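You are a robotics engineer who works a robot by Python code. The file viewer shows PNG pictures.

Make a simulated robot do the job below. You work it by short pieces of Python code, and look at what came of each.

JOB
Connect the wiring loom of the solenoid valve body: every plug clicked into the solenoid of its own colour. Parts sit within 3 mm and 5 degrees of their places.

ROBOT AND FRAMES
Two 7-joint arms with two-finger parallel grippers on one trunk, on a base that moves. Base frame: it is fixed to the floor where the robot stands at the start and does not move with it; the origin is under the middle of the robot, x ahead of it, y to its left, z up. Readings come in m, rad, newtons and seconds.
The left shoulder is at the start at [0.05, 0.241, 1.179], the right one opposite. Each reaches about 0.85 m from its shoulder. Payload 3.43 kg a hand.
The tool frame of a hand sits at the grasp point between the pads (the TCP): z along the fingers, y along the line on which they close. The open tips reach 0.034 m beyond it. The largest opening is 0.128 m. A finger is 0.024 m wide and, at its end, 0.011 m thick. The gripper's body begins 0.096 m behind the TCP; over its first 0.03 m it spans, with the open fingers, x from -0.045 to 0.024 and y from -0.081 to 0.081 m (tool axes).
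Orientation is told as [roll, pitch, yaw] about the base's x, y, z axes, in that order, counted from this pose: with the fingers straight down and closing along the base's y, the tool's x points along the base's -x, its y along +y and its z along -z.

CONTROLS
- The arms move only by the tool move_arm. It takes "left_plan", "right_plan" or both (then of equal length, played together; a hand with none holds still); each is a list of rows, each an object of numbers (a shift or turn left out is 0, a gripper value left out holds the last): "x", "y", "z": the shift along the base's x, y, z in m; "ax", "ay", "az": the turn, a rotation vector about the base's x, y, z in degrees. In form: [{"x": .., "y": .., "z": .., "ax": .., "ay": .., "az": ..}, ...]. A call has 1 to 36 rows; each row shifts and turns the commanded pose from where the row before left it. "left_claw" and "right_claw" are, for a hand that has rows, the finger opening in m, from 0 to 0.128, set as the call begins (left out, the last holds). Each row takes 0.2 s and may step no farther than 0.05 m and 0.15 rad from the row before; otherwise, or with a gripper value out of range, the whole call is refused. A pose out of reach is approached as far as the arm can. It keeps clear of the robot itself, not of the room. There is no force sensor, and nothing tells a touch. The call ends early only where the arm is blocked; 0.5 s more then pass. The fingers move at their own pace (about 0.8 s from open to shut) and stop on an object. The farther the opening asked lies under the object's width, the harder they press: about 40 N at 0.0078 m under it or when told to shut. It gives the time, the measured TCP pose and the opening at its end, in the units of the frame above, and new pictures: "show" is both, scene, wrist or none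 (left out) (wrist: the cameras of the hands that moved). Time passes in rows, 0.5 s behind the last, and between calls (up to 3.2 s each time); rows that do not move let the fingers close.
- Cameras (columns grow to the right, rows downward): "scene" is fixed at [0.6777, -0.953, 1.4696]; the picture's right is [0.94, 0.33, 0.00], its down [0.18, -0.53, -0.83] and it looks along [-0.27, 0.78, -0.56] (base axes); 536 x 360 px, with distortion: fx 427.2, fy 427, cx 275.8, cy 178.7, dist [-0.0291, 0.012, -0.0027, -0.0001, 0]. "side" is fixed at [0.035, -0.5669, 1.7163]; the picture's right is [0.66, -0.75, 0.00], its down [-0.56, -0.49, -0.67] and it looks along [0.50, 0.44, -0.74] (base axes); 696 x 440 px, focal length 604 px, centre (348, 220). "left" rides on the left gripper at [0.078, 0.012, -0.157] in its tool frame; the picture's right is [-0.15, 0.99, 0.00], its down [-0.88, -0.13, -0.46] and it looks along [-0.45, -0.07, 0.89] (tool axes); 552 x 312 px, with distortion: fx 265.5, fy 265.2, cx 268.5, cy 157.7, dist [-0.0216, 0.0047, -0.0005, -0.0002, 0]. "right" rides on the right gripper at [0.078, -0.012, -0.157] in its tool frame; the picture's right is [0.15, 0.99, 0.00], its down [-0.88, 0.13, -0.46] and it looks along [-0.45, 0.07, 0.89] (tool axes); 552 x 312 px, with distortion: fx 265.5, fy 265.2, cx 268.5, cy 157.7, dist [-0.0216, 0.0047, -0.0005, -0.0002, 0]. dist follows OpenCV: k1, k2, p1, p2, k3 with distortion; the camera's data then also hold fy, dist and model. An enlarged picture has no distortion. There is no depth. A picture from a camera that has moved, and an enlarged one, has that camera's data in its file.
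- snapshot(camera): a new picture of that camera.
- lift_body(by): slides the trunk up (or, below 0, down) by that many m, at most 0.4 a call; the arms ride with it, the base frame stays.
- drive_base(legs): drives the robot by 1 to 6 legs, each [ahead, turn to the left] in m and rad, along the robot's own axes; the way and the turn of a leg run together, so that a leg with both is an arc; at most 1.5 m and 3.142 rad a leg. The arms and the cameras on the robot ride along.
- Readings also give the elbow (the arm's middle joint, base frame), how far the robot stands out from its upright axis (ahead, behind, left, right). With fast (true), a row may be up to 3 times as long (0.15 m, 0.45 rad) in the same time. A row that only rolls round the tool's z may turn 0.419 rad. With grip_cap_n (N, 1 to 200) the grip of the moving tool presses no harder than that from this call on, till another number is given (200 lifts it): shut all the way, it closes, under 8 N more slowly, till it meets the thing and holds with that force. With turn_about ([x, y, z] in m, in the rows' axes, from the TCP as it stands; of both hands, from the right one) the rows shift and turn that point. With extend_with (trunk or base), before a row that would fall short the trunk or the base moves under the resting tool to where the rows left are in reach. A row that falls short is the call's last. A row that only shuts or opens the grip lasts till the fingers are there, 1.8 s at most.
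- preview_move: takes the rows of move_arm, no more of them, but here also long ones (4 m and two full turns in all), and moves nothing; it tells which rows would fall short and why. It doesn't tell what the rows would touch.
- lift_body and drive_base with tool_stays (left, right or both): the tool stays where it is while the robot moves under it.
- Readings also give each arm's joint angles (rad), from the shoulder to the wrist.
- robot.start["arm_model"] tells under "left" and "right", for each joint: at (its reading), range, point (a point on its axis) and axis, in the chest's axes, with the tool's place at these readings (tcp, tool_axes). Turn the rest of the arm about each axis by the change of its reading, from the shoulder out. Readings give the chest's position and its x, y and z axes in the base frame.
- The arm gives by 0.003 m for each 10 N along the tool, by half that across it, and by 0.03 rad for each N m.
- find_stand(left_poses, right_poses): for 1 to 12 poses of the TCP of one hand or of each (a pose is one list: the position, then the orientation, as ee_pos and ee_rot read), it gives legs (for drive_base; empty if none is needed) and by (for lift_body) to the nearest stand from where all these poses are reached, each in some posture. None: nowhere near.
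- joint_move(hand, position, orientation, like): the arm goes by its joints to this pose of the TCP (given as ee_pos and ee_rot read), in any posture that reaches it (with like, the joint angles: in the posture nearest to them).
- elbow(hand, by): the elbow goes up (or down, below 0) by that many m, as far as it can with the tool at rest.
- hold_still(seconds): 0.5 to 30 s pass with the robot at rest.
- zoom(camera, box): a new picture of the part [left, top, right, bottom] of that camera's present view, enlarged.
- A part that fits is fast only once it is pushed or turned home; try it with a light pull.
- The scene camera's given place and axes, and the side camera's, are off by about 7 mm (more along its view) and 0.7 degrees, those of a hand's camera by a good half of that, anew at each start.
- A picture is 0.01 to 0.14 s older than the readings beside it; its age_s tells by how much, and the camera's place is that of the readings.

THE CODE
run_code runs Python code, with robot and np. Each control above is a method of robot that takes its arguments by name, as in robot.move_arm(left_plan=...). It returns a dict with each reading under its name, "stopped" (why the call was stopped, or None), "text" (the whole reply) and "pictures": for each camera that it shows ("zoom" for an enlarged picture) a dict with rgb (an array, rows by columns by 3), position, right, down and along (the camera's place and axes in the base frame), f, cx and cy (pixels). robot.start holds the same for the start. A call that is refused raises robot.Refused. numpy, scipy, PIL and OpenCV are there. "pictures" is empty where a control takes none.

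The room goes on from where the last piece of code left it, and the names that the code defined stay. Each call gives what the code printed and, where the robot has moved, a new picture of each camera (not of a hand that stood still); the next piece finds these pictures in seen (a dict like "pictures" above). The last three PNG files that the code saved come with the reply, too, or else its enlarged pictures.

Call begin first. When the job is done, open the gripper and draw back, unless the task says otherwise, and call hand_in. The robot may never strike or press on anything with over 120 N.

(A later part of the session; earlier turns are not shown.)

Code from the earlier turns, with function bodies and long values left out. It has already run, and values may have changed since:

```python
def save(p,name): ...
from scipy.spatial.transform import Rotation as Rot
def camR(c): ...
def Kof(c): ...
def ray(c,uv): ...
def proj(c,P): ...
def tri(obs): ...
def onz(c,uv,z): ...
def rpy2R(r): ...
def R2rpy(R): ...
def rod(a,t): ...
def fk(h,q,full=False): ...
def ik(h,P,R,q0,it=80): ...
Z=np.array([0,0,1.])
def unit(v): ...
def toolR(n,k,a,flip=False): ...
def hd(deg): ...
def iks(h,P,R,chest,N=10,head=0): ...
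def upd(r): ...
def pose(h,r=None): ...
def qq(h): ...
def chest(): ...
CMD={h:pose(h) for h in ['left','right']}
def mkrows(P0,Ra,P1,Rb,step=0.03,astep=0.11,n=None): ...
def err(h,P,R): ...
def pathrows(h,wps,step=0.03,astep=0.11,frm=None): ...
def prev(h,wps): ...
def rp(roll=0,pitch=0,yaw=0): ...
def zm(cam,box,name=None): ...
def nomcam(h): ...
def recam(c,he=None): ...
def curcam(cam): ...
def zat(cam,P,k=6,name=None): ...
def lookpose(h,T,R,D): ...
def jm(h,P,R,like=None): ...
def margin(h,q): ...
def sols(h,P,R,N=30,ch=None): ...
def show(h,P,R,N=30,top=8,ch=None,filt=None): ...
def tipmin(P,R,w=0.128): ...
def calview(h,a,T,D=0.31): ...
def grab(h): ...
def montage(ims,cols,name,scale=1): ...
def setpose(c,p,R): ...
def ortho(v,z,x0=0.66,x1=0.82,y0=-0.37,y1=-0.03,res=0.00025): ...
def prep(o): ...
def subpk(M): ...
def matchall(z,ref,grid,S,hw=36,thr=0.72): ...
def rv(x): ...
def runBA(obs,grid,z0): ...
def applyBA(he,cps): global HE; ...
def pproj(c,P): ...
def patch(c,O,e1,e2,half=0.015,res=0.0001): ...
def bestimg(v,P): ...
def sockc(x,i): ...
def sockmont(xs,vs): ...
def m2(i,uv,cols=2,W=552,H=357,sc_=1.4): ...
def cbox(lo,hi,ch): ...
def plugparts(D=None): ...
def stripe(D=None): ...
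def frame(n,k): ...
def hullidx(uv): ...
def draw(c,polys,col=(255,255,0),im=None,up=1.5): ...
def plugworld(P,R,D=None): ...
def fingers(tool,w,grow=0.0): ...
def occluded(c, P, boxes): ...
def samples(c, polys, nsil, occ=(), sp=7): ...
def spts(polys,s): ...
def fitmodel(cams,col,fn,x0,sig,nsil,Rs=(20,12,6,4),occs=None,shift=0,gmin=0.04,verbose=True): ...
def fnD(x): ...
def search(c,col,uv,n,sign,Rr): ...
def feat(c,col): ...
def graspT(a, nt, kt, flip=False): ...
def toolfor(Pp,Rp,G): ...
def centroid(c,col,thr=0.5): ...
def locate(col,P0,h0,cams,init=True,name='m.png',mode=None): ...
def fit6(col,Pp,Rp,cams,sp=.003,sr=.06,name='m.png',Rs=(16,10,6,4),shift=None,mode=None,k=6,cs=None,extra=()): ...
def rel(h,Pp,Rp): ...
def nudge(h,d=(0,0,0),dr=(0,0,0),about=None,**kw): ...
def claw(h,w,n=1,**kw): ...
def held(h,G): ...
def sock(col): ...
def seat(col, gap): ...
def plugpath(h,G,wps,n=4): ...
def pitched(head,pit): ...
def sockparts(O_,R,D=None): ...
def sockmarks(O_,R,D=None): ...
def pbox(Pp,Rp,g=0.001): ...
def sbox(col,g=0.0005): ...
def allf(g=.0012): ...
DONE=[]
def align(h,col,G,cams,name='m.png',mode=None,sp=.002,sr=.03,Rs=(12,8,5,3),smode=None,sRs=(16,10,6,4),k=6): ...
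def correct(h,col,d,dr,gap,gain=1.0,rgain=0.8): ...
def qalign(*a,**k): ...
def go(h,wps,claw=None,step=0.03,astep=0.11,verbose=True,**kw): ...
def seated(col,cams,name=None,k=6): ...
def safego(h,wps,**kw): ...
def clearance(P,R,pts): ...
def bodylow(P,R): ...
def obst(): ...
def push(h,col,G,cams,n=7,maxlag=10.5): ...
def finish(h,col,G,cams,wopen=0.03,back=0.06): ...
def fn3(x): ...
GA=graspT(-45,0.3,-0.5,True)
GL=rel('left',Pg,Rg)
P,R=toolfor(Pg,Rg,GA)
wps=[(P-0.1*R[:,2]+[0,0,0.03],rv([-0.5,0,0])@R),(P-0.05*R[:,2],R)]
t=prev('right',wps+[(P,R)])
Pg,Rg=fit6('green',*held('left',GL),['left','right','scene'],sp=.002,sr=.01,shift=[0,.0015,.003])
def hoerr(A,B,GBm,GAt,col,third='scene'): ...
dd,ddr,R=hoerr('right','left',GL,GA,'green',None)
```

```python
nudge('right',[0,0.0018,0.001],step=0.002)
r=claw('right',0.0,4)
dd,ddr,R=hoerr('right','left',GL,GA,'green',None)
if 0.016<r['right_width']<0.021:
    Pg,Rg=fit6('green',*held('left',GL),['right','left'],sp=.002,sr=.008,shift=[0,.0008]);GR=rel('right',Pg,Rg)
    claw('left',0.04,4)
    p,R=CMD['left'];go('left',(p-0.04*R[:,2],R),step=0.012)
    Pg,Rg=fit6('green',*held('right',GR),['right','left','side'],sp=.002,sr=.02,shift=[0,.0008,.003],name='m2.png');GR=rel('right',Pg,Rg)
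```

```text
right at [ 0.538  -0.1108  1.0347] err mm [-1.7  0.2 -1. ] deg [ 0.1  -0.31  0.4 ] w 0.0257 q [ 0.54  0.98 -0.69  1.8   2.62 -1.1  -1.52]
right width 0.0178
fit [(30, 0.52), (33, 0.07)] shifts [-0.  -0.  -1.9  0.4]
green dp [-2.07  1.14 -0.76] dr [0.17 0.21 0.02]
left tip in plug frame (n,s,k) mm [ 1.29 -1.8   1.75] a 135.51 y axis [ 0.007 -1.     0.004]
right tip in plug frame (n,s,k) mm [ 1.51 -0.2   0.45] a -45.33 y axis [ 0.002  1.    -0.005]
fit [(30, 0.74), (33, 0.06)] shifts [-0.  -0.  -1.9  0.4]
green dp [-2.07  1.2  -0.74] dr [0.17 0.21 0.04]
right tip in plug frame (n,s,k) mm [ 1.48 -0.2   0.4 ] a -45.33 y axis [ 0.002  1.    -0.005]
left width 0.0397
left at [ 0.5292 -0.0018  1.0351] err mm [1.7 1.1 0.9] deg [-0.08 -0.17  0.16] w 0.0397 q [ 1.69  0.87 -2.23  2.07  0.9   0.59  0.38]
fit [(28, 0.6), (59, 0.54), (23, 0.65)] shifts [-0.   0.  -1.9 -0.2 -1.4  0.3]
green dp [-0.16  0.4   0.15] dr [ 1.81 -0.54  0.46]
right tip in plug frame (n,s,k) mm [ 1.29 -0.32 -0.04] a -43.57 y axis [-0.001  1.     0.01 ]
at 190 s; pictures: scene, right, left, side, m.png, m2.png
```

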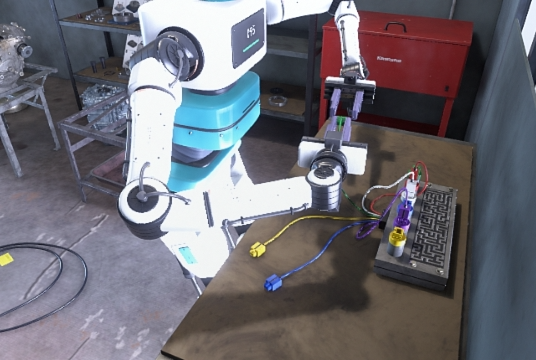

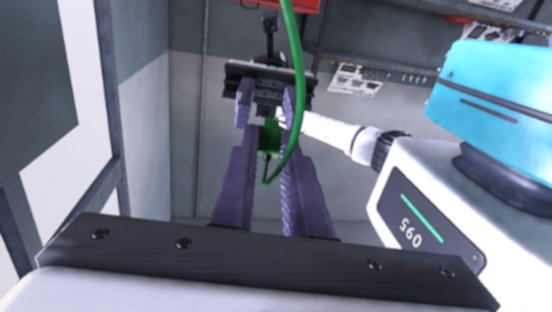

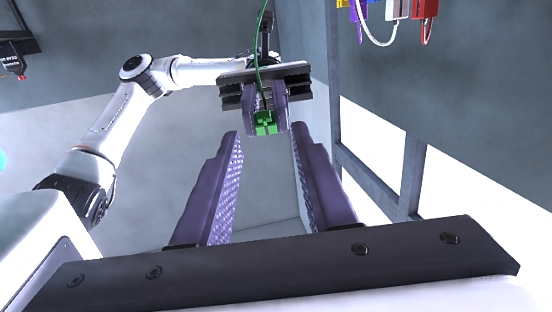

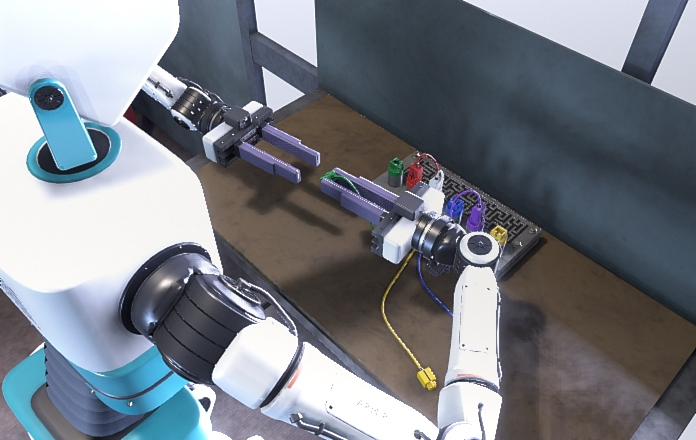

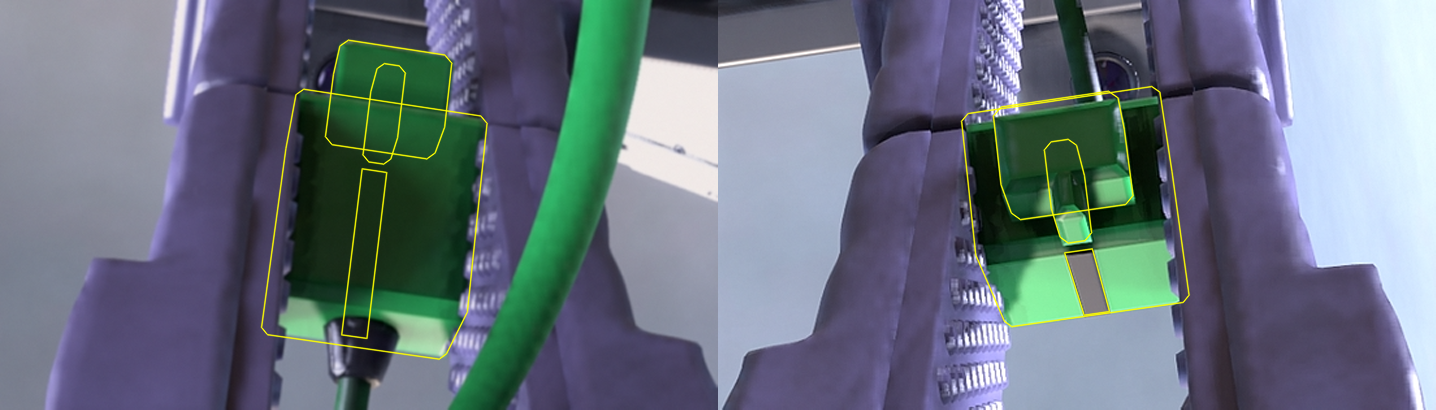

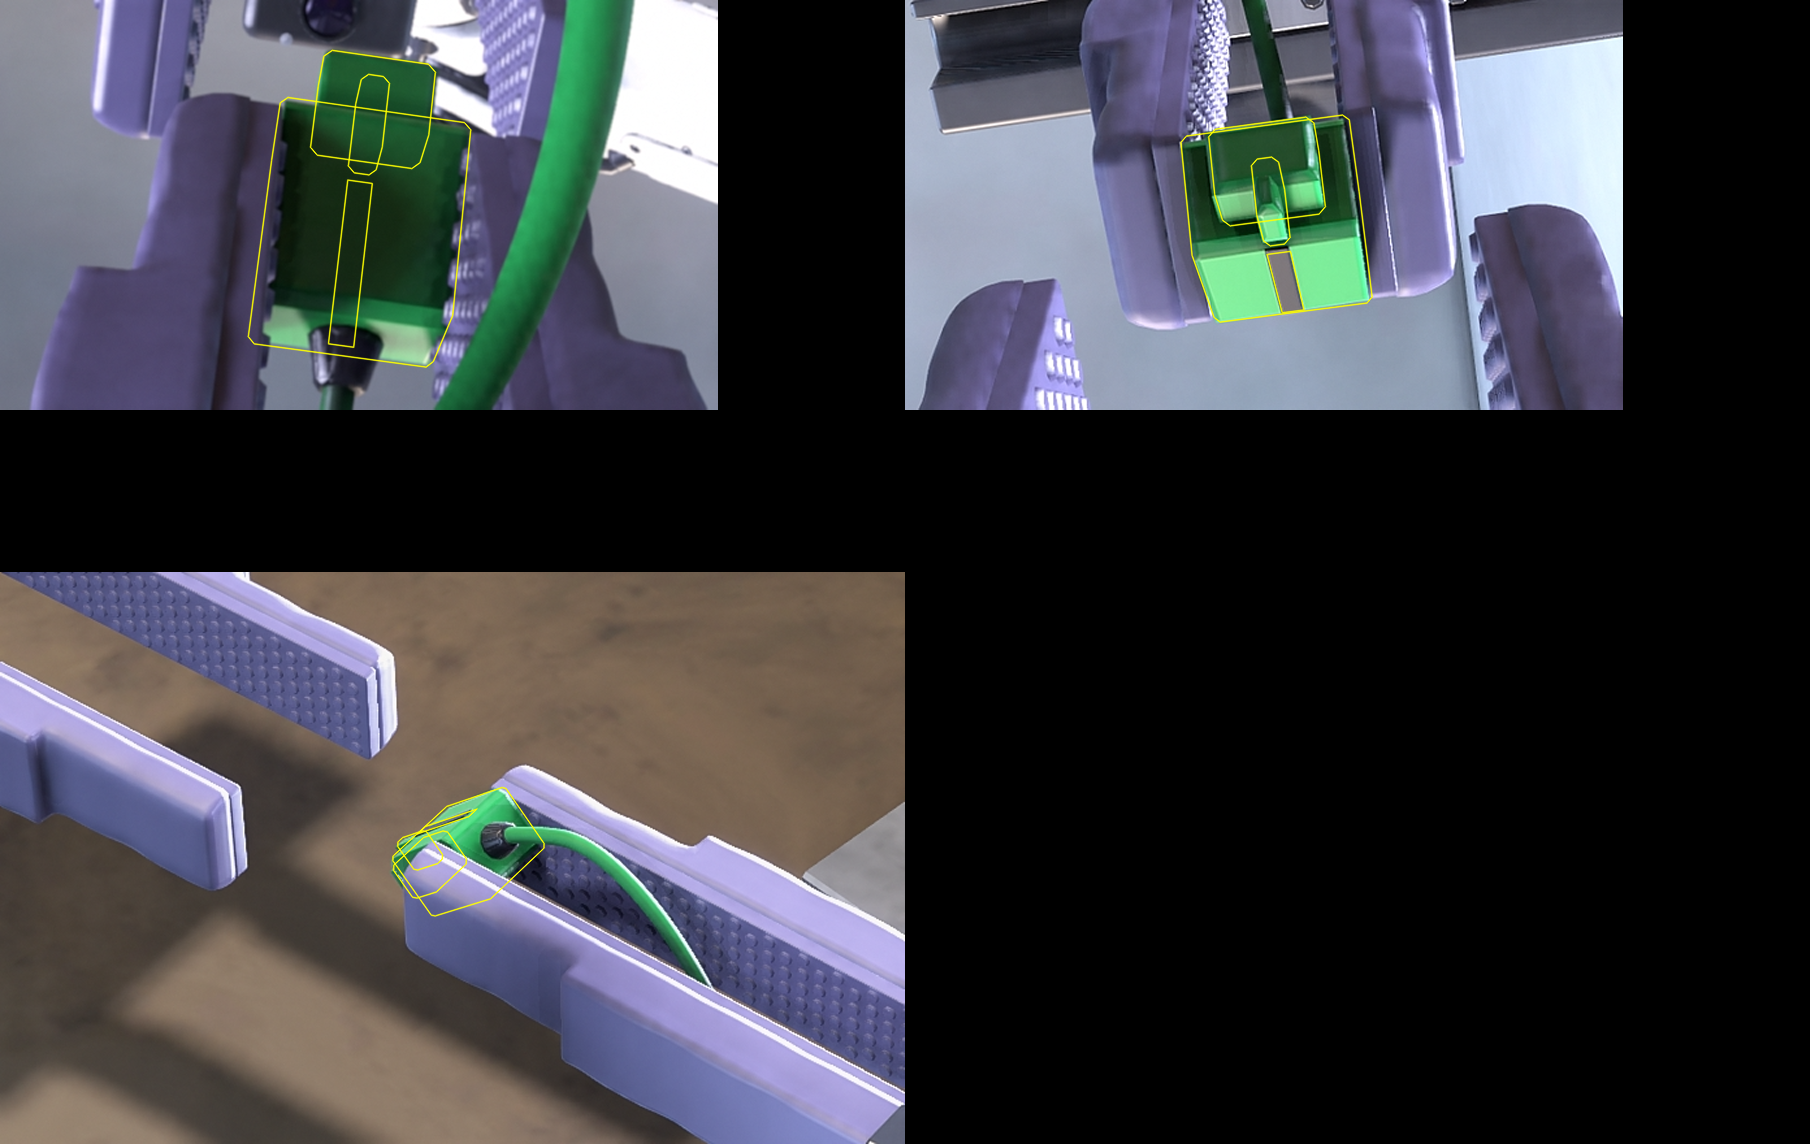

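```python
G=graspT(-44.8,1.3,0.1,True)
w=lookpose('left',sock('green')[0]+Z*0.005,rp(0,-45,-88),0.31);print(w[0],tipmin(*w))
safego('left',[([0.56,0.08,1.06],rp(0,-70,-85)),(w[0]+[-0.02,0.05,0.03],w[1]),w],claw=0.08)
wps=plugpath('right',G,[([0.58,-0.06,1.04],pitched(65,70)),([0.66,-0.06,1.02],pitched(20,88))])
wps2=[toolfor(*seat('green',0.03),G)]
t=prev('right',wps+wps2)
if 'every row' in t['text']: go('right',wps,step=0.012,astep=0.06)
montage([zat('scene',[0.66,-0.13,0.95],3),zat('left',[0.66,-0.13,0.95],2)],2,'m2.png',1.5)
```

```text
[0.7205 0.0486 0.9952] 0.9626443599925174
every row is in reach
left at [0.722  0.0487 0.9975] err mm [1.5 0.1 2.3] deg [-0.09  0.08 -0.03] w 0.0797 q [ 1.87  0.44 -2.19  1.2  -0.3   0.91  1.78]
every row is in reach
right at [ 0.6352 -0.0656  1.0433] err mm [-1.6  2.8  1.3] deg [-0.15  0.06  0.16] w 0.0178 q [ 1.23  0.61 -1.1   2.22  0.76 -1.57  1.03]
at 198 s; pictures: scene, right, left, side, m2.png
```

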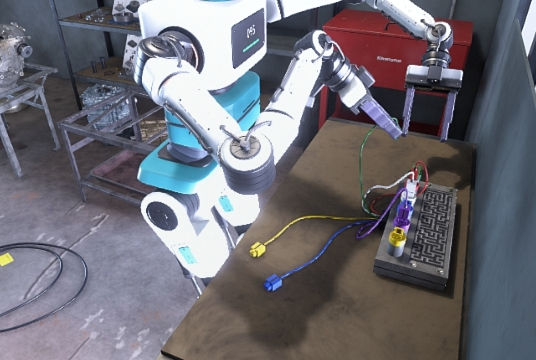

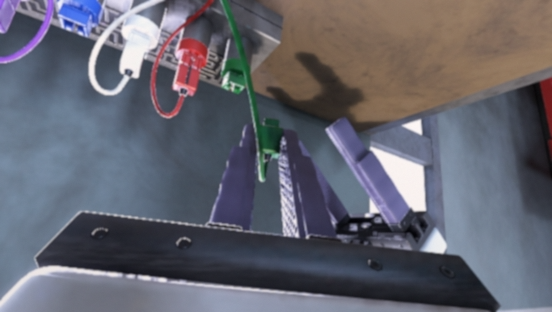

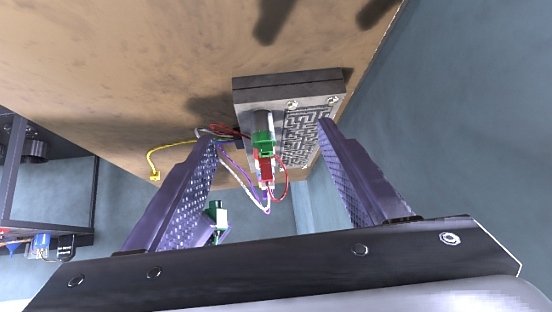

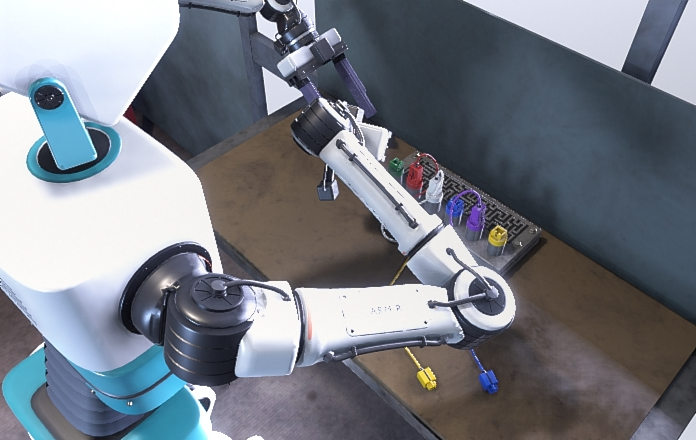

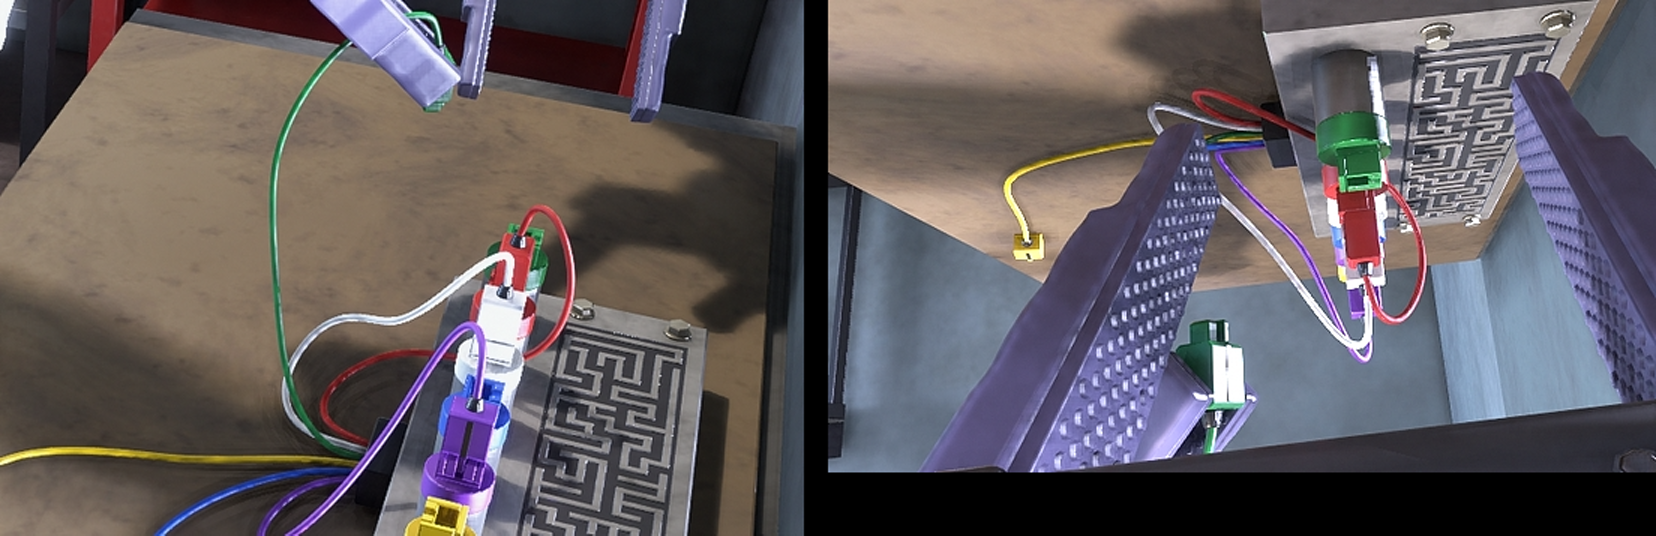

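```python
go('right',wps2,step=0.01,astep=0.06)
go('right',plugpath('right',G,[seat('green',0.006)]),step=0.006)
d,dr,PR=align('right','green',G,['right','left'],sr=.012,Rs=(16,10,6,3))
montage([zat('right',sock('green')[0]+Z*0.003,9),zat('left',sock('green')[0]+Z*0.003,12)],2,'m2.png',1.5)
```

```text
right at [ 0.6872 -0.0765  1.0217] err mm [-4.5  1.4  0.6] deg [ 0.2  -0.08  0.2 ] w 0.0178 q [ 1.24  0.4  -1.17  1.96  0.57 -1.78  1.28]
right at [ 0.6888 -0.077   0.998 ] err mm [-2.9  0.9  0.9] deg [ 0.12 -0.07  0.23] w 0.0178 q [ 1.2   0.42 -1.22  1.95  0.53 -1.73  1.31]
fit [(30, 0.87)] shifts [ 0.5 -1. ]
fit [(44, 0.64)] shifts [-1.1  0.3]
fit [(21, 0.54), (23, 0.47)] shifts [ 0. -0.  0.  0.]
fit dp [-0.06  0.67  0.2 ] dr [ 0.   -0.16  0.19]
>> tip - socket (xyz mm) [-3.17  2.14  6.07] rot err deg [ 0.12 -0.23  0.42]
at 201 s; pictures: scene, right, side, m.png, m2.png
```

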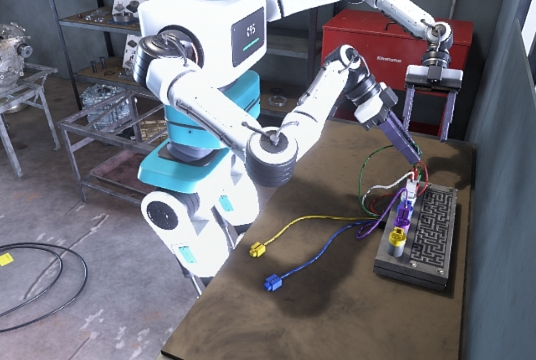

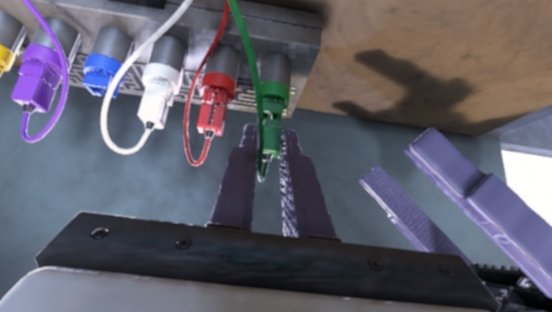

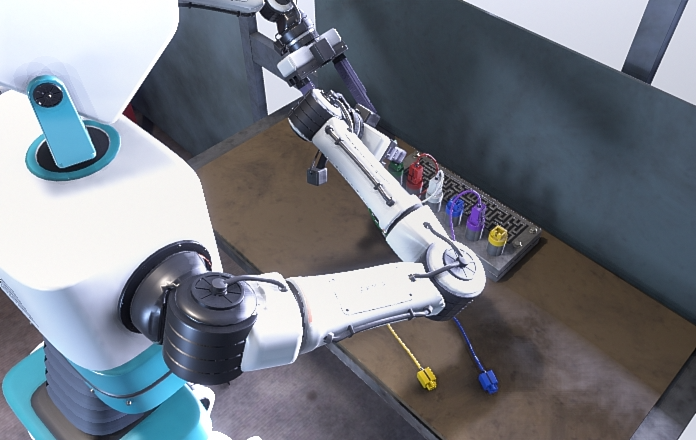

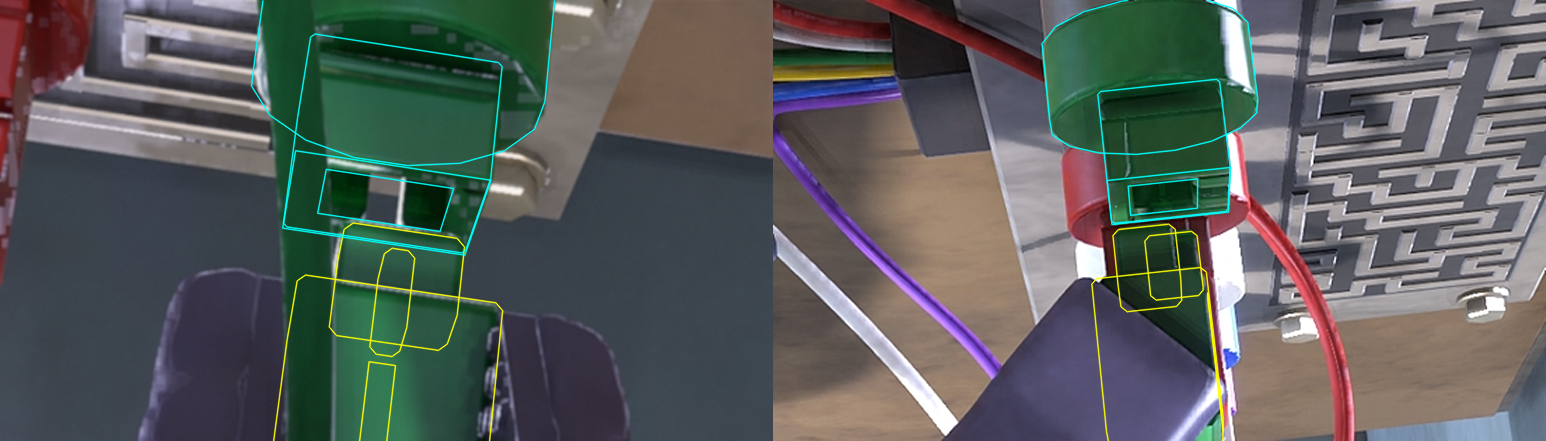

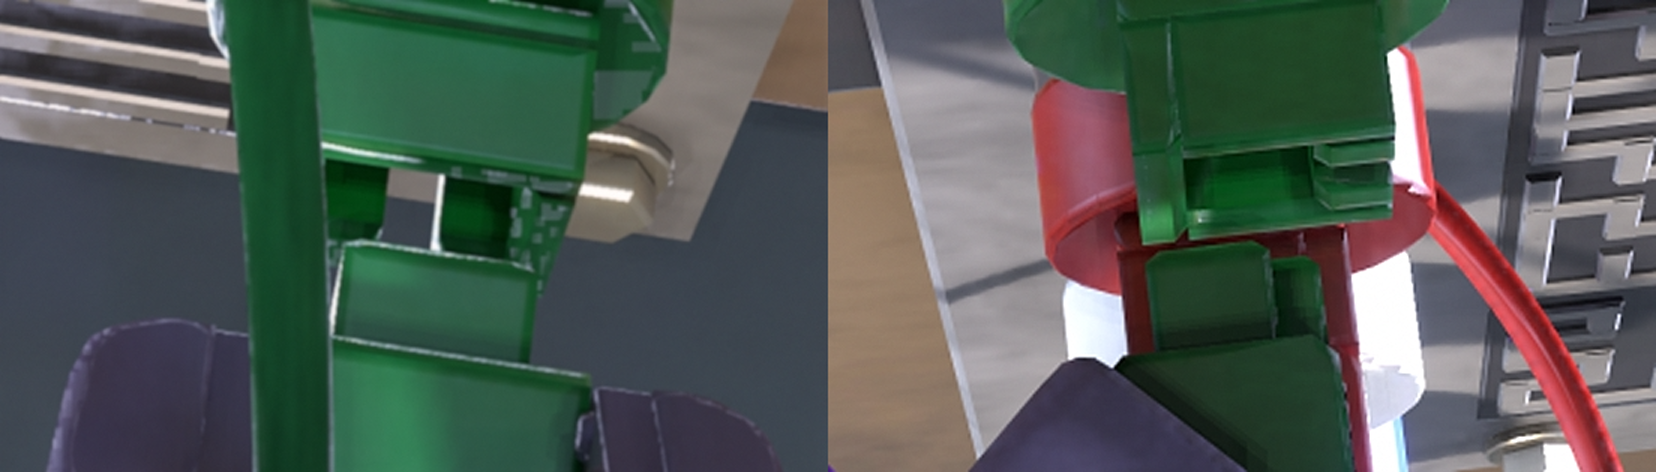

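```python
correct('right','green',d,dr,0.0025,gain=0.85,rgain=0.4)
for i in range(4):
    d,dr,PR=qalign('right','green',G,['right','left'],sr=.01,Rs=(10,6,4,3))
    if np.abs(d[:2]).max()<0.00045: break
    correct('right','green',d,dr,0.002,gain=0.65,rgain=0)
montage([zat('right',sock('green')[0]+Z*0.003,9),zat('left',sock('green')[0]+Z*0.003,12)],2,'m2.png',1.5)
```

```text
right at [ 0.6903 -0.0797  0.9943] err mm [-4.1 -0.1  0.7] deg [ 0.16 -0.28  0.34] w 0.0178 q [ 1.19  0.43 -1.22  1.95  0.52 -1.72  1.3 ]
>> tip [-1.21 -1.11  3.  ] rot [ 0.14 -0.26  0.22] chest [0.1403, -0.0002, 1.1795] ee [0.6903, -0.0797, 0.9943]
right at [ 0.6922 -0.0785  0.9933] err mm [-3.   0.4  0.7] deg [ 0.36 -0.23  0.6 ] w 0.0178 q [ 1.19  0.43 -1.22  1.94  0.52 -1.71  1.3 ]
>> tip [-0.29  0.28  1.62] rot [ 0.35 -0.31  0.54] chest [0.1402, -0.0, 1.1795] ee [0.6922, -0.0785, 0.9933]
at 203 s; pictures: scene, right, side, m.png, m2.png
```

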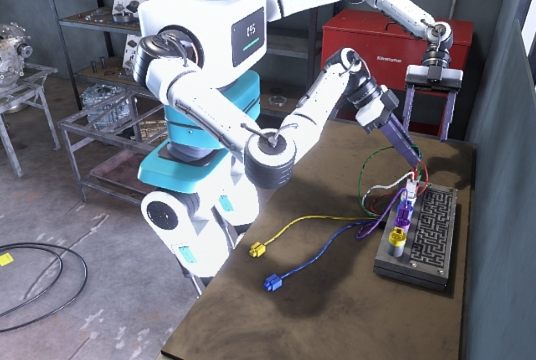

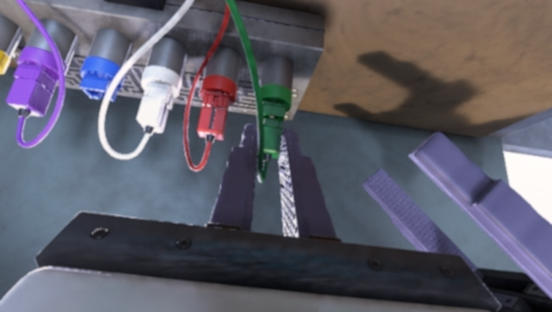

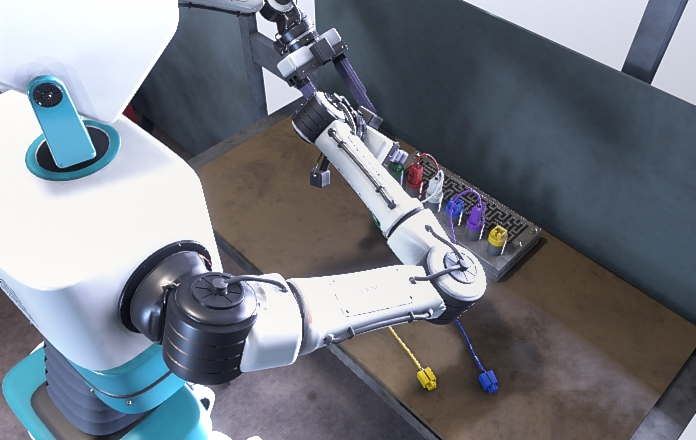

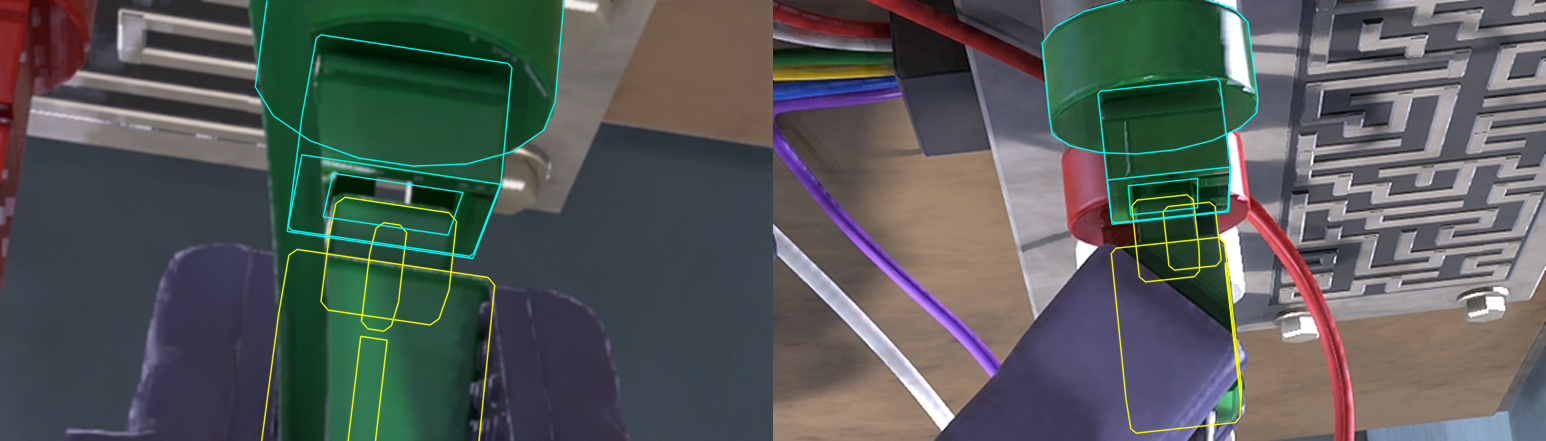

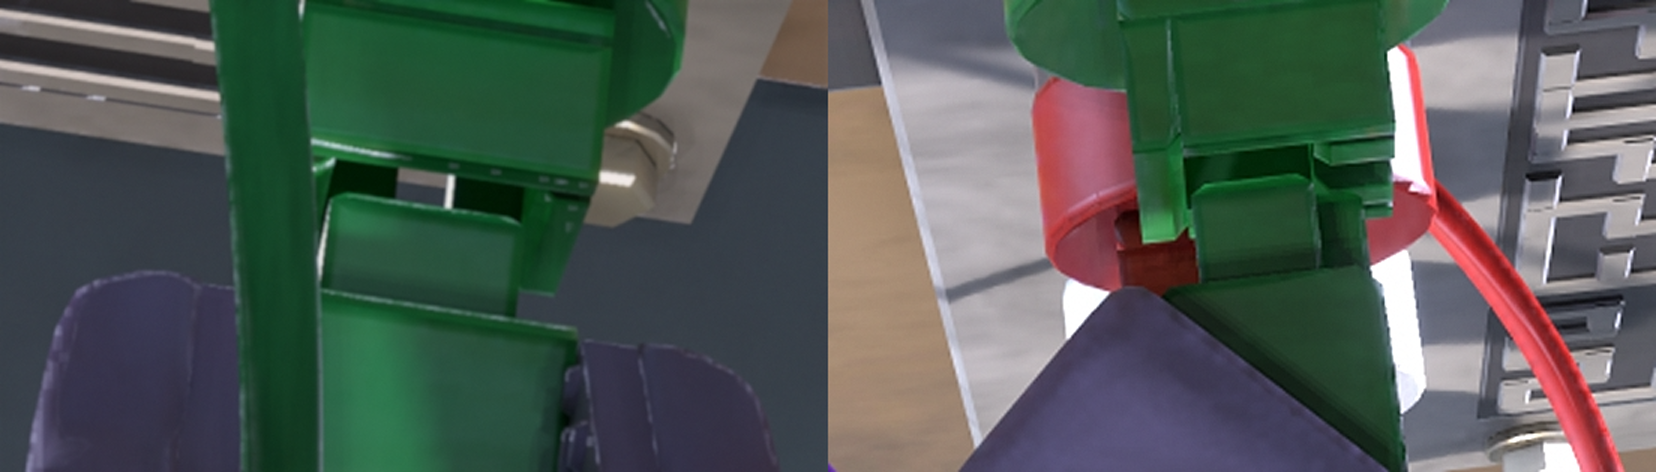

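```python
nudge('right',[0,-0.0001,-0.005],step=0.001)
d,dr,PR=qalign('right','green',G,['right','left'],sr=.008,Rs=(8,6,4,3),name='m3.png')
if d[2]<-0.0008: d,dr,PR=push('right','green',G,['right','left'])
montage([zat('right',sock('green')[0]+Z*0.003,9),zat('left',sock('green')[0]+Z*0.003,12)],2,'m2.png',1.5)
```

```text
right at [ 0.6932 -0.0772  0.9905] err mm [-2.   1.8  2.9] deg [ 0.05 -0.1   0.39] w 0.0178 q [ 1.19  0.42 -1.22  1.93  0.52 -1.71  1.3 ]
>> tip [ 1.77  1.25 -1.21] rot [ 0.03 -0.03  0.23] chest [0.139, -0.0006, 1.1798] ee [0.6932, -0.0772, 0.9905]
right at [ 0.692  -0.0787  0.9901] err mm [-3.2  0.3  5. ] deg [ 0.23 -0.34  0.54] w 0.0178 q [ 1.18  0.42 -1.22  1.94  0.51 -1.7   1.3 ]
>> tip [-0.6   1.2  -1.65] rot [ 0.21 -0.23  0.38] chest [0.1389, -0.0004, 1.1798] ee [0.692, -0.0787, 0.9901]
right at [ 0.6909 -0.0785  0.9881] err mm [-4.3  0.5  5.5] deg [ 0.18 -0.56  0.5 ] w 0.0178 q [ 1.18  0.43 -1.22  1.94  0.5  -1.7   1.3 ]
>> tip [-0.13  1.18 -2.7 ] rot [ 0.16 -0.42  0.26] chest [0.1392, 0.0001, 1.1788] ee [0.6909, -0.0785, 0.9881]
right at [ 0.691  -0.0784  0.9878] err mm [-4.2  0.6  7.7] deg [ 0.11 -0.44  0.42] w 0.0178 q [ 1.18  0.42 -1.22  1.94  0.5  -1.7   1.3 ]
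>> tip [-0.07  1.34 -2.92] rot [ 0.08 -0.36  0.19] chest [0.1389, 0.0, 1.1788] ee [0.691, -0.0784, 0.9878]
right at [ 0.6921 -0.0776  0.9837] err mm [-3.1  1.4  6.1] deg [ 0.14 -0.5   0.51] w 0.0178 q [ 1.17  0.43 -1.23  1.94  0.49 -1.7   1.3 ]
>> tip [-0.27 -0.17 -6.19] rot [ 0.11 -0.36  0.35] chest [0.1395, 0.0, 1.1787] ee [0.6921, -0.0776, 0.9837]
right at [ 0.6906 -0.0779  0.9836] err mm [-4.6  1.1  8.5] deg [ 0.09 -0.73  0.36] w 0.0178 q [ 1.17  0.42 -1.23  1.94  0.49 -1.7   1.31]
>> tip [ 0.02 -0.15 -7.93] rot [ 0.05 -0.62  0.16] chest [0.1391, -0.0001, 1.1788] ee [0.6906, -0.0779, 0.9836]
at 208 s; pictures: scene, right, side, m3.png, m2.png
```

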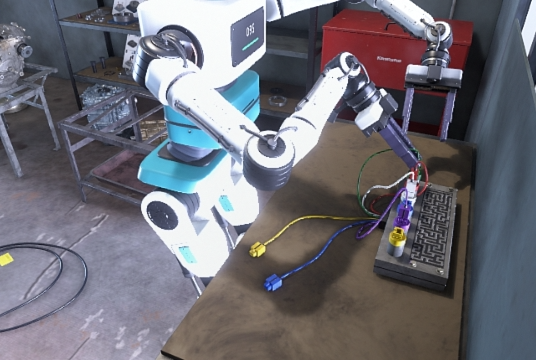

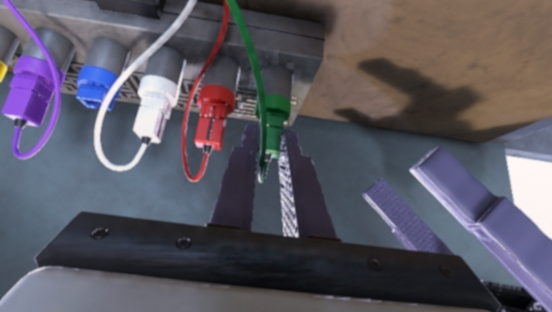

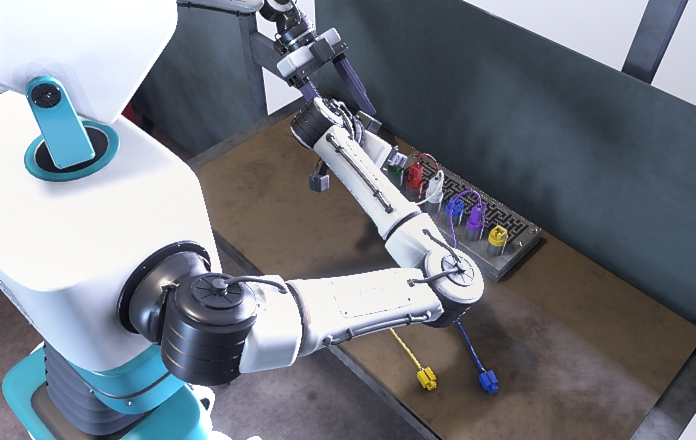

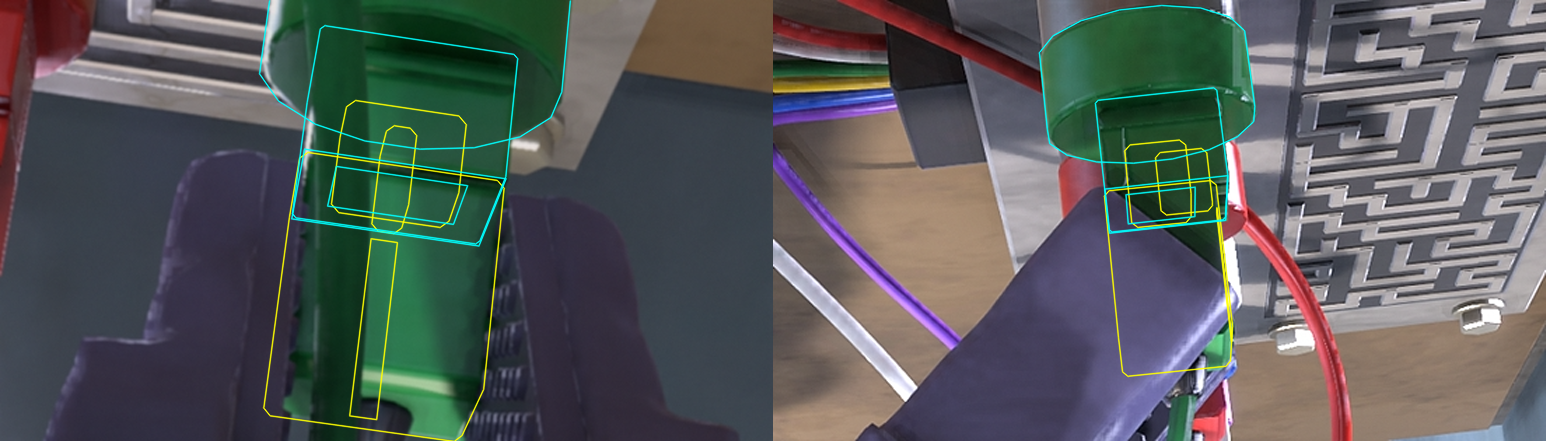

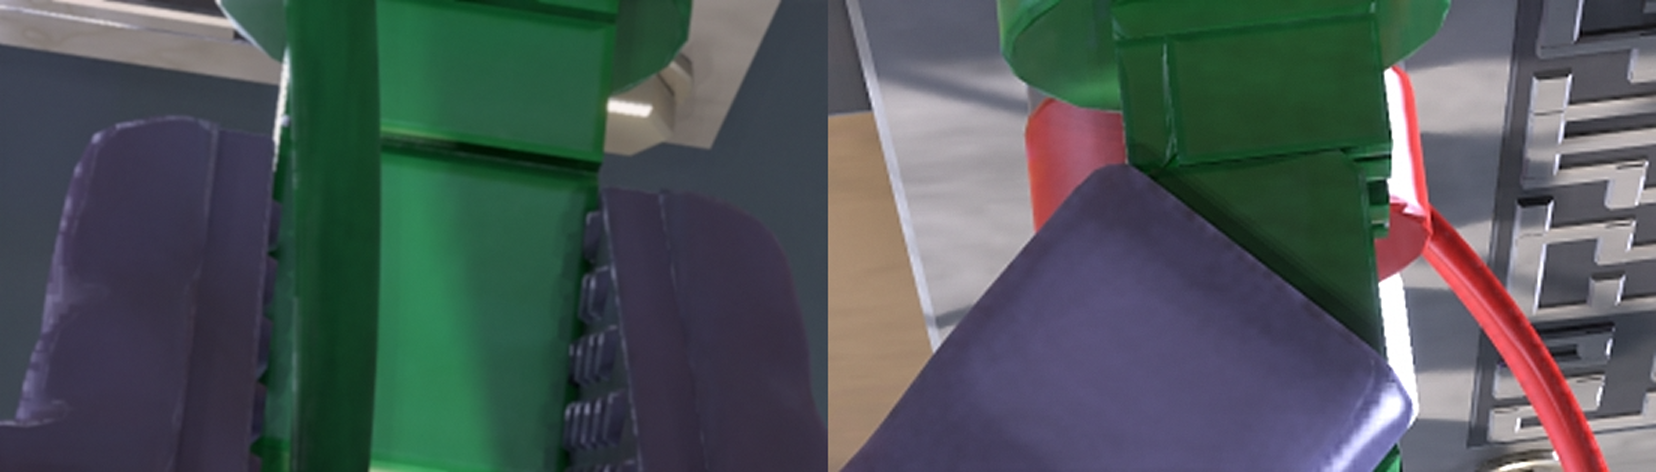

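```python
nudge('right',[0,0,-0.0015],step=0.001)
d,dr,PR=qalign('right','green',G,['right','left'],sr=.008,Rs=(8,6,4,3),name='m3.png')
finish('right','green',G,['right','left'],wopen=0.036,back=0.10)
cc,pl_=seated('green',['right','left']);montage(cc+[zat('scene',[0.66,-0.13,0.95],3),zat('left',[0.66,-0.13,0.95],2)],2,'m.png',1.4)
```

```text
right at [ 0.6905 -0.0778  0.9835] err mm [-4.7  1.2  9.9] deg [ 0.08 -0.9   0.36] w 0.0178 q [ 1.17  0.42 -1.23  1.94  0.48 -1.7   1.31]
>> tip [-0.34  0.23 -6.67] rot [ 0.06 -0.75  0.16] chest [0.1388, -0.0001, 1.1788] ee [0.6905, -0.0778, 0.9835]
right at [ 0.6931 -0.0784  0.9851] err mm [ 0.2 -0.  -0.9] deg [-0.08  0.43  0.4 ] w 0.0178 q [ 1.18  0.42 -1.22  1.93  0.51 -1.71  1.3 ]
>> tip [-0.18 -0.05 -8.32] rot [-0.13  0.54  0.24] chest [0.1409, -0.0014, 1.1793] ee [0.6931, -0.0784, 0.9851]
right at [ 0.6931 -0.0784  0.9851] err mm [ 0.2 -0.   1.6] deg [0.04 0.48 0.41] w 0.0178 q [ 1.18  0.42 -1.22  1.93  0.51 -1.71  1.29]
right width 0.0355
right at [ 0.6193 -0.072   1.0547] err mm [-3.4  1.6  0.1] deg [ 0.09 -0.1   0.32] w 0.0355 q [ 1.37  0.41 -1.23  2.16  0.73 -1.94  1.49]
green offset from flush mm [ 0.11 -0.06 -0.25] deg [-0.05  0.37 -0.43]
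at 215 s; pictures: scene, right, side, m3.png, m.png
```

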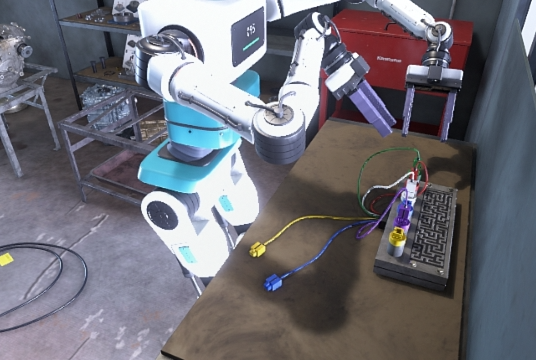

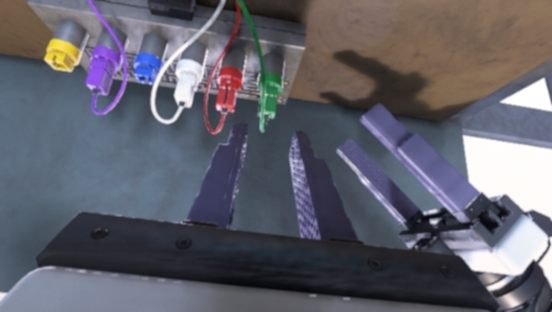

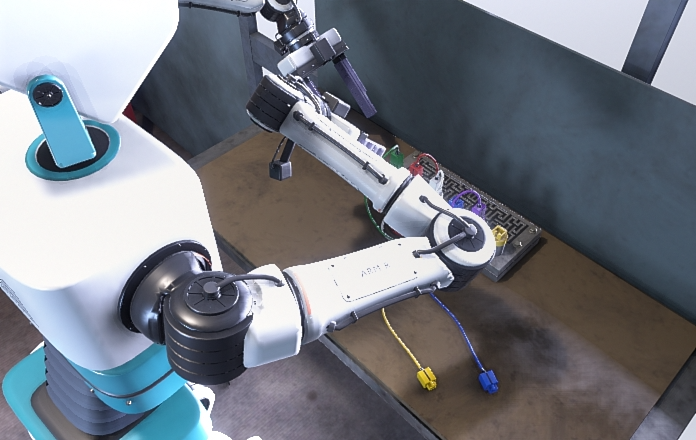

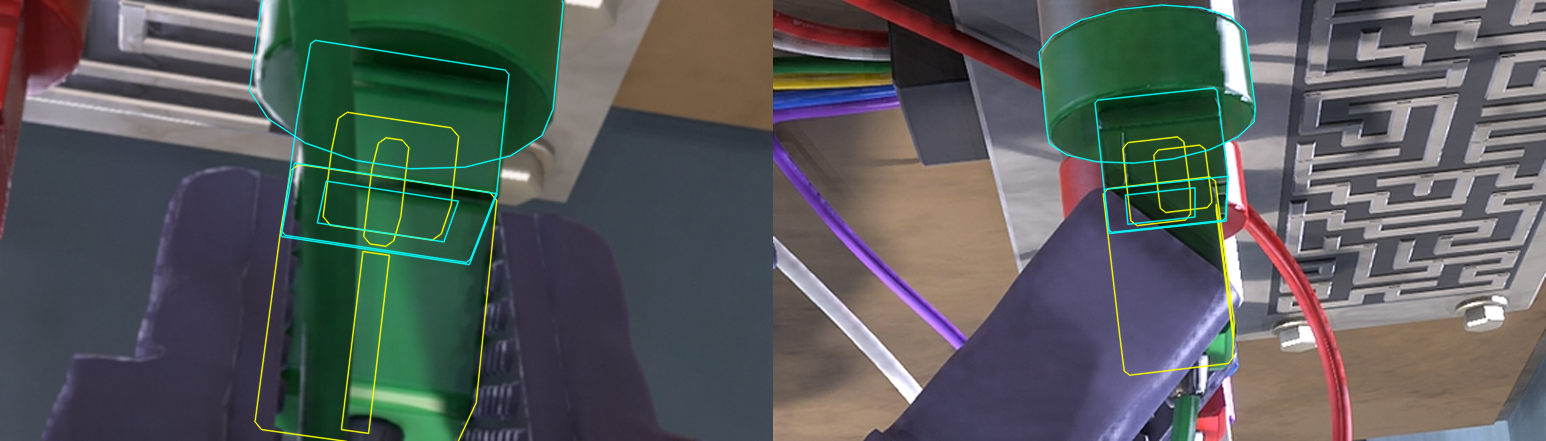

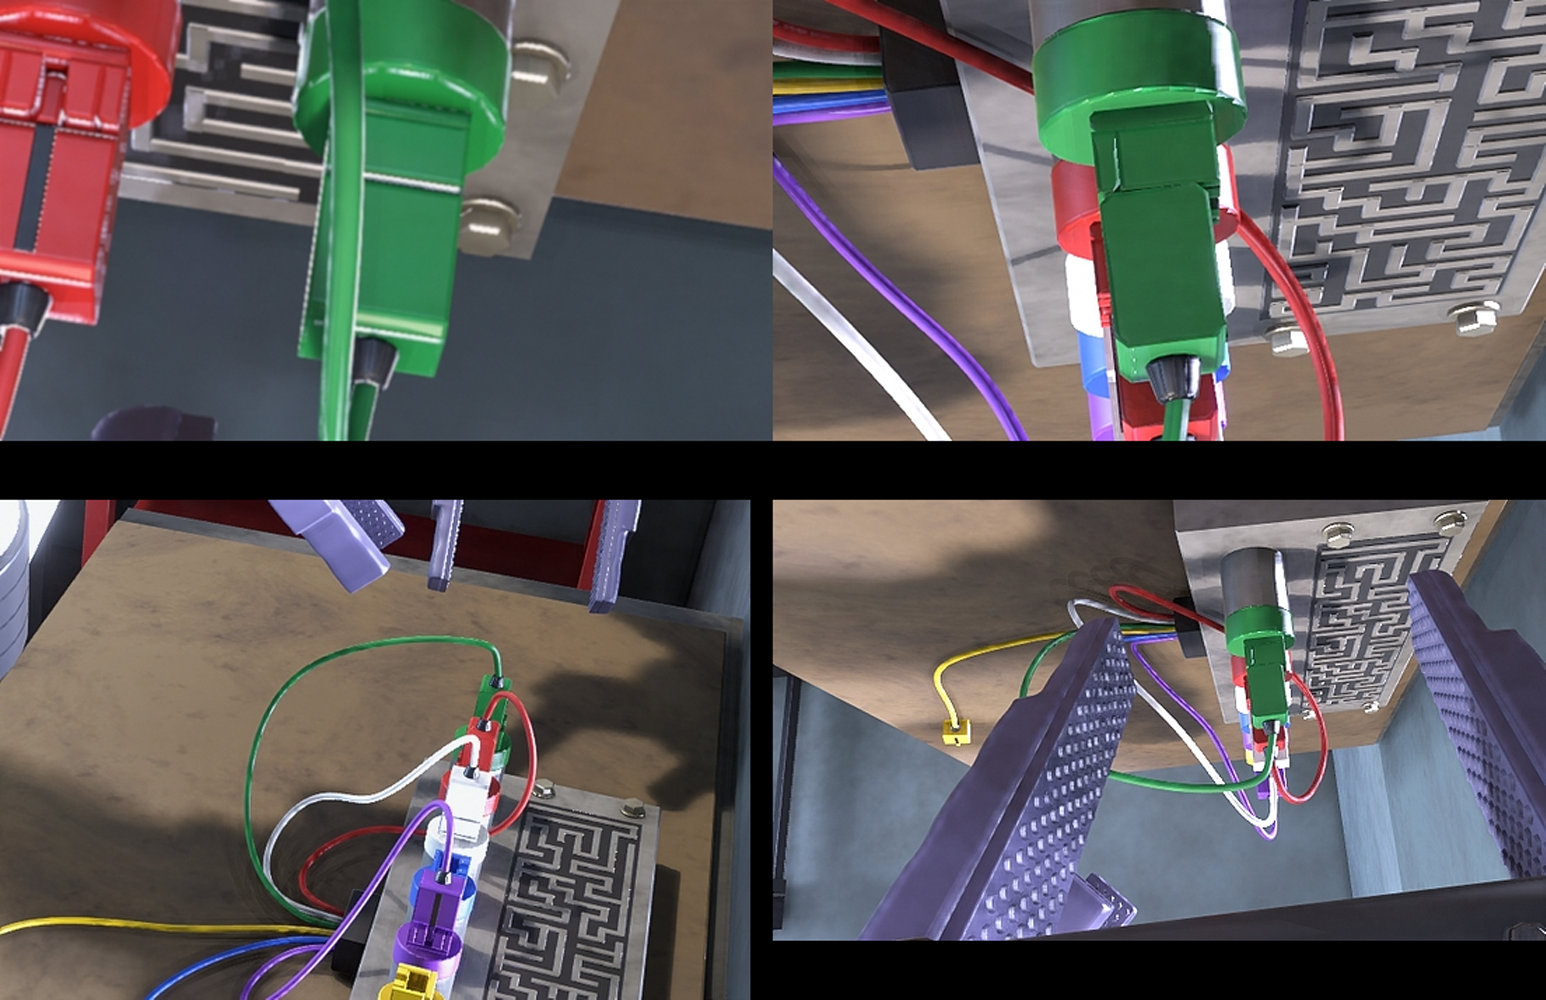

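```python
r=upd(robot.hold_still(seconds=0.5));print(DONE,{h:(pose(h)[0],CMD[h][0],r[h+'_width']) for h in CMD})
Pb,Rb=np.array([0.4995,-0.4366,0.868]),frame(hd(-119.6),Z)
GB=graspT(135,2.4,2.7,False);GA=graspT(-45,0.8,-0.3,True)
Ph,Rh=np.array([0.50,-0.27,1.045]),pitched(-100,45)
for head in [-15,-25]:
    ch=(np.array([0.14,0,1.179]),Rot.from_euler('z',head,degrees=True).as_matrix());print('== heading',head)
    print('B pick');show('right',*toolfor(Pb,Rb,GB),12,2,ch)
    print('B hand');show('right',*toolfor(Ph,Rh,GB),12,2,ch)
    print('A hand');show('left',*toolfor(Ph,Rh,GA),12,2,ch)
    print('A ins');show('left',*toolfor(*seat('blue',0),GA),16,3,ch)
P,R=toolfor(*seat('blue',0),GA)
print(robot.find_stand(left_poses=[[float(x) for x in np.r_[P,R2rpy(R)]]])['text'])
```

```text
['purple', 'white', 'red', 'green'] {'left': (array([0.7207, 0.0469, 0.9979]), array([0.7205, 0.0486, 0.9952]), 0.0797), 'right': (array([ 0.6196, -0.0721,  1.0543]), array([ 0.6227, -0.0736,  1.0546]), 0.0355)}
== heading -15
B pick
   [ 0.97  1.36 -1.23  1.52 -0.87  1.11  1.68] m 0.90 elb [ 0.12 -0.55  1.14]
   [ 0.32  1.14 -0.28  1.52  1.91 -1.37 -1.3 ] m 0.63 elb [ 0.11 -0.53  1.06]
B hand
   [ 1.31  1.22 -1.67  1.57  0.    1.3   1.22] m 0.71 elb [ 0.17 -0.55  1.15]
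   [ 0.4   0.88 -0.27  1.57 -0.66  1.48  1.76] m 0.52 elb [ 0.16 -0.5   1.  ]
A hand
   [ 1.14  0.55 -1.51  1.87 -0.12  0.17  1.29] m 0.65 elb [0.53 0.29 1.07]
   [ 1.05  0.54 -1.4   1.87  2.57 -0.2  -1.45] m 0.29 elb [0.52 0.3  1.05]
A ins
   [ 1.92 -0.2  -2.06  1.34 -1.91  1.25 -1.28] m 0.21 elb [0.51 0.07 1.27]
   [ 1.98 -0.23 -2.14  1.34  1.32 -1.18  1.88] m 0.17 elb [0.5  0.06 1.29]
   [ 2.14 -0.35 -2.34  1.34  1.55 -0.99  1.91] m 0.05 elb [0.46 0.04 1.32]
== heading -25
B pick
   [ 0.94  1.01 -1.01  1.36 -1.12  1.29  1.78] m 0.71 elb [ 0.11 -0.53  1.08]
   [ 1.11  1.05 -1.27  1.36  2.16 -1.21 -1.41] m 0.70 elb [ 0.11 -0.54  1.11]
B hand
   [ 1.76  0.79 -2.34  1.39  0.4   1.41  0.97] m 0.23 elb [ 0.2  -0.53  1.21]
   [ 1.83  0.73 -2.49  1.39 -2.64 -1.44 -2.24] m 0.08 elb [ 0.21 -0.52  1.22]
A hand
   [ 1.09  0.78 -1.48  2.03  0.45  0.09  0.71] m 0.48 elb [0.56 0.29 1.07]
   [ 0.93  0.76 -1.29  2.03 -0.82  0.12  1.91] m 0.48 elb [0.55 0.3  1.04]
A ins
   [ 2.02 -0.02 -2.18  1.54  1.28 -1.25  2.01] m 0.38 elb [0.53 0.06 1.3 ]
   [ 1.43  0.13 -1.46  1.55  0.64 -1.77  1.65] m 0.24 elb [0.57 0.09 1.14]
   [ 2.18 -0.16 -2.39  1.54 -1.66  1.03 -1.08] m 0.17 elb [0.49 0.03 1.34]
legs: [[0.0, -0.785], [0.1061, 0.0], [0.0, 0.785]]
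by: -0.2
at 215 s; pictures: scene, side
```

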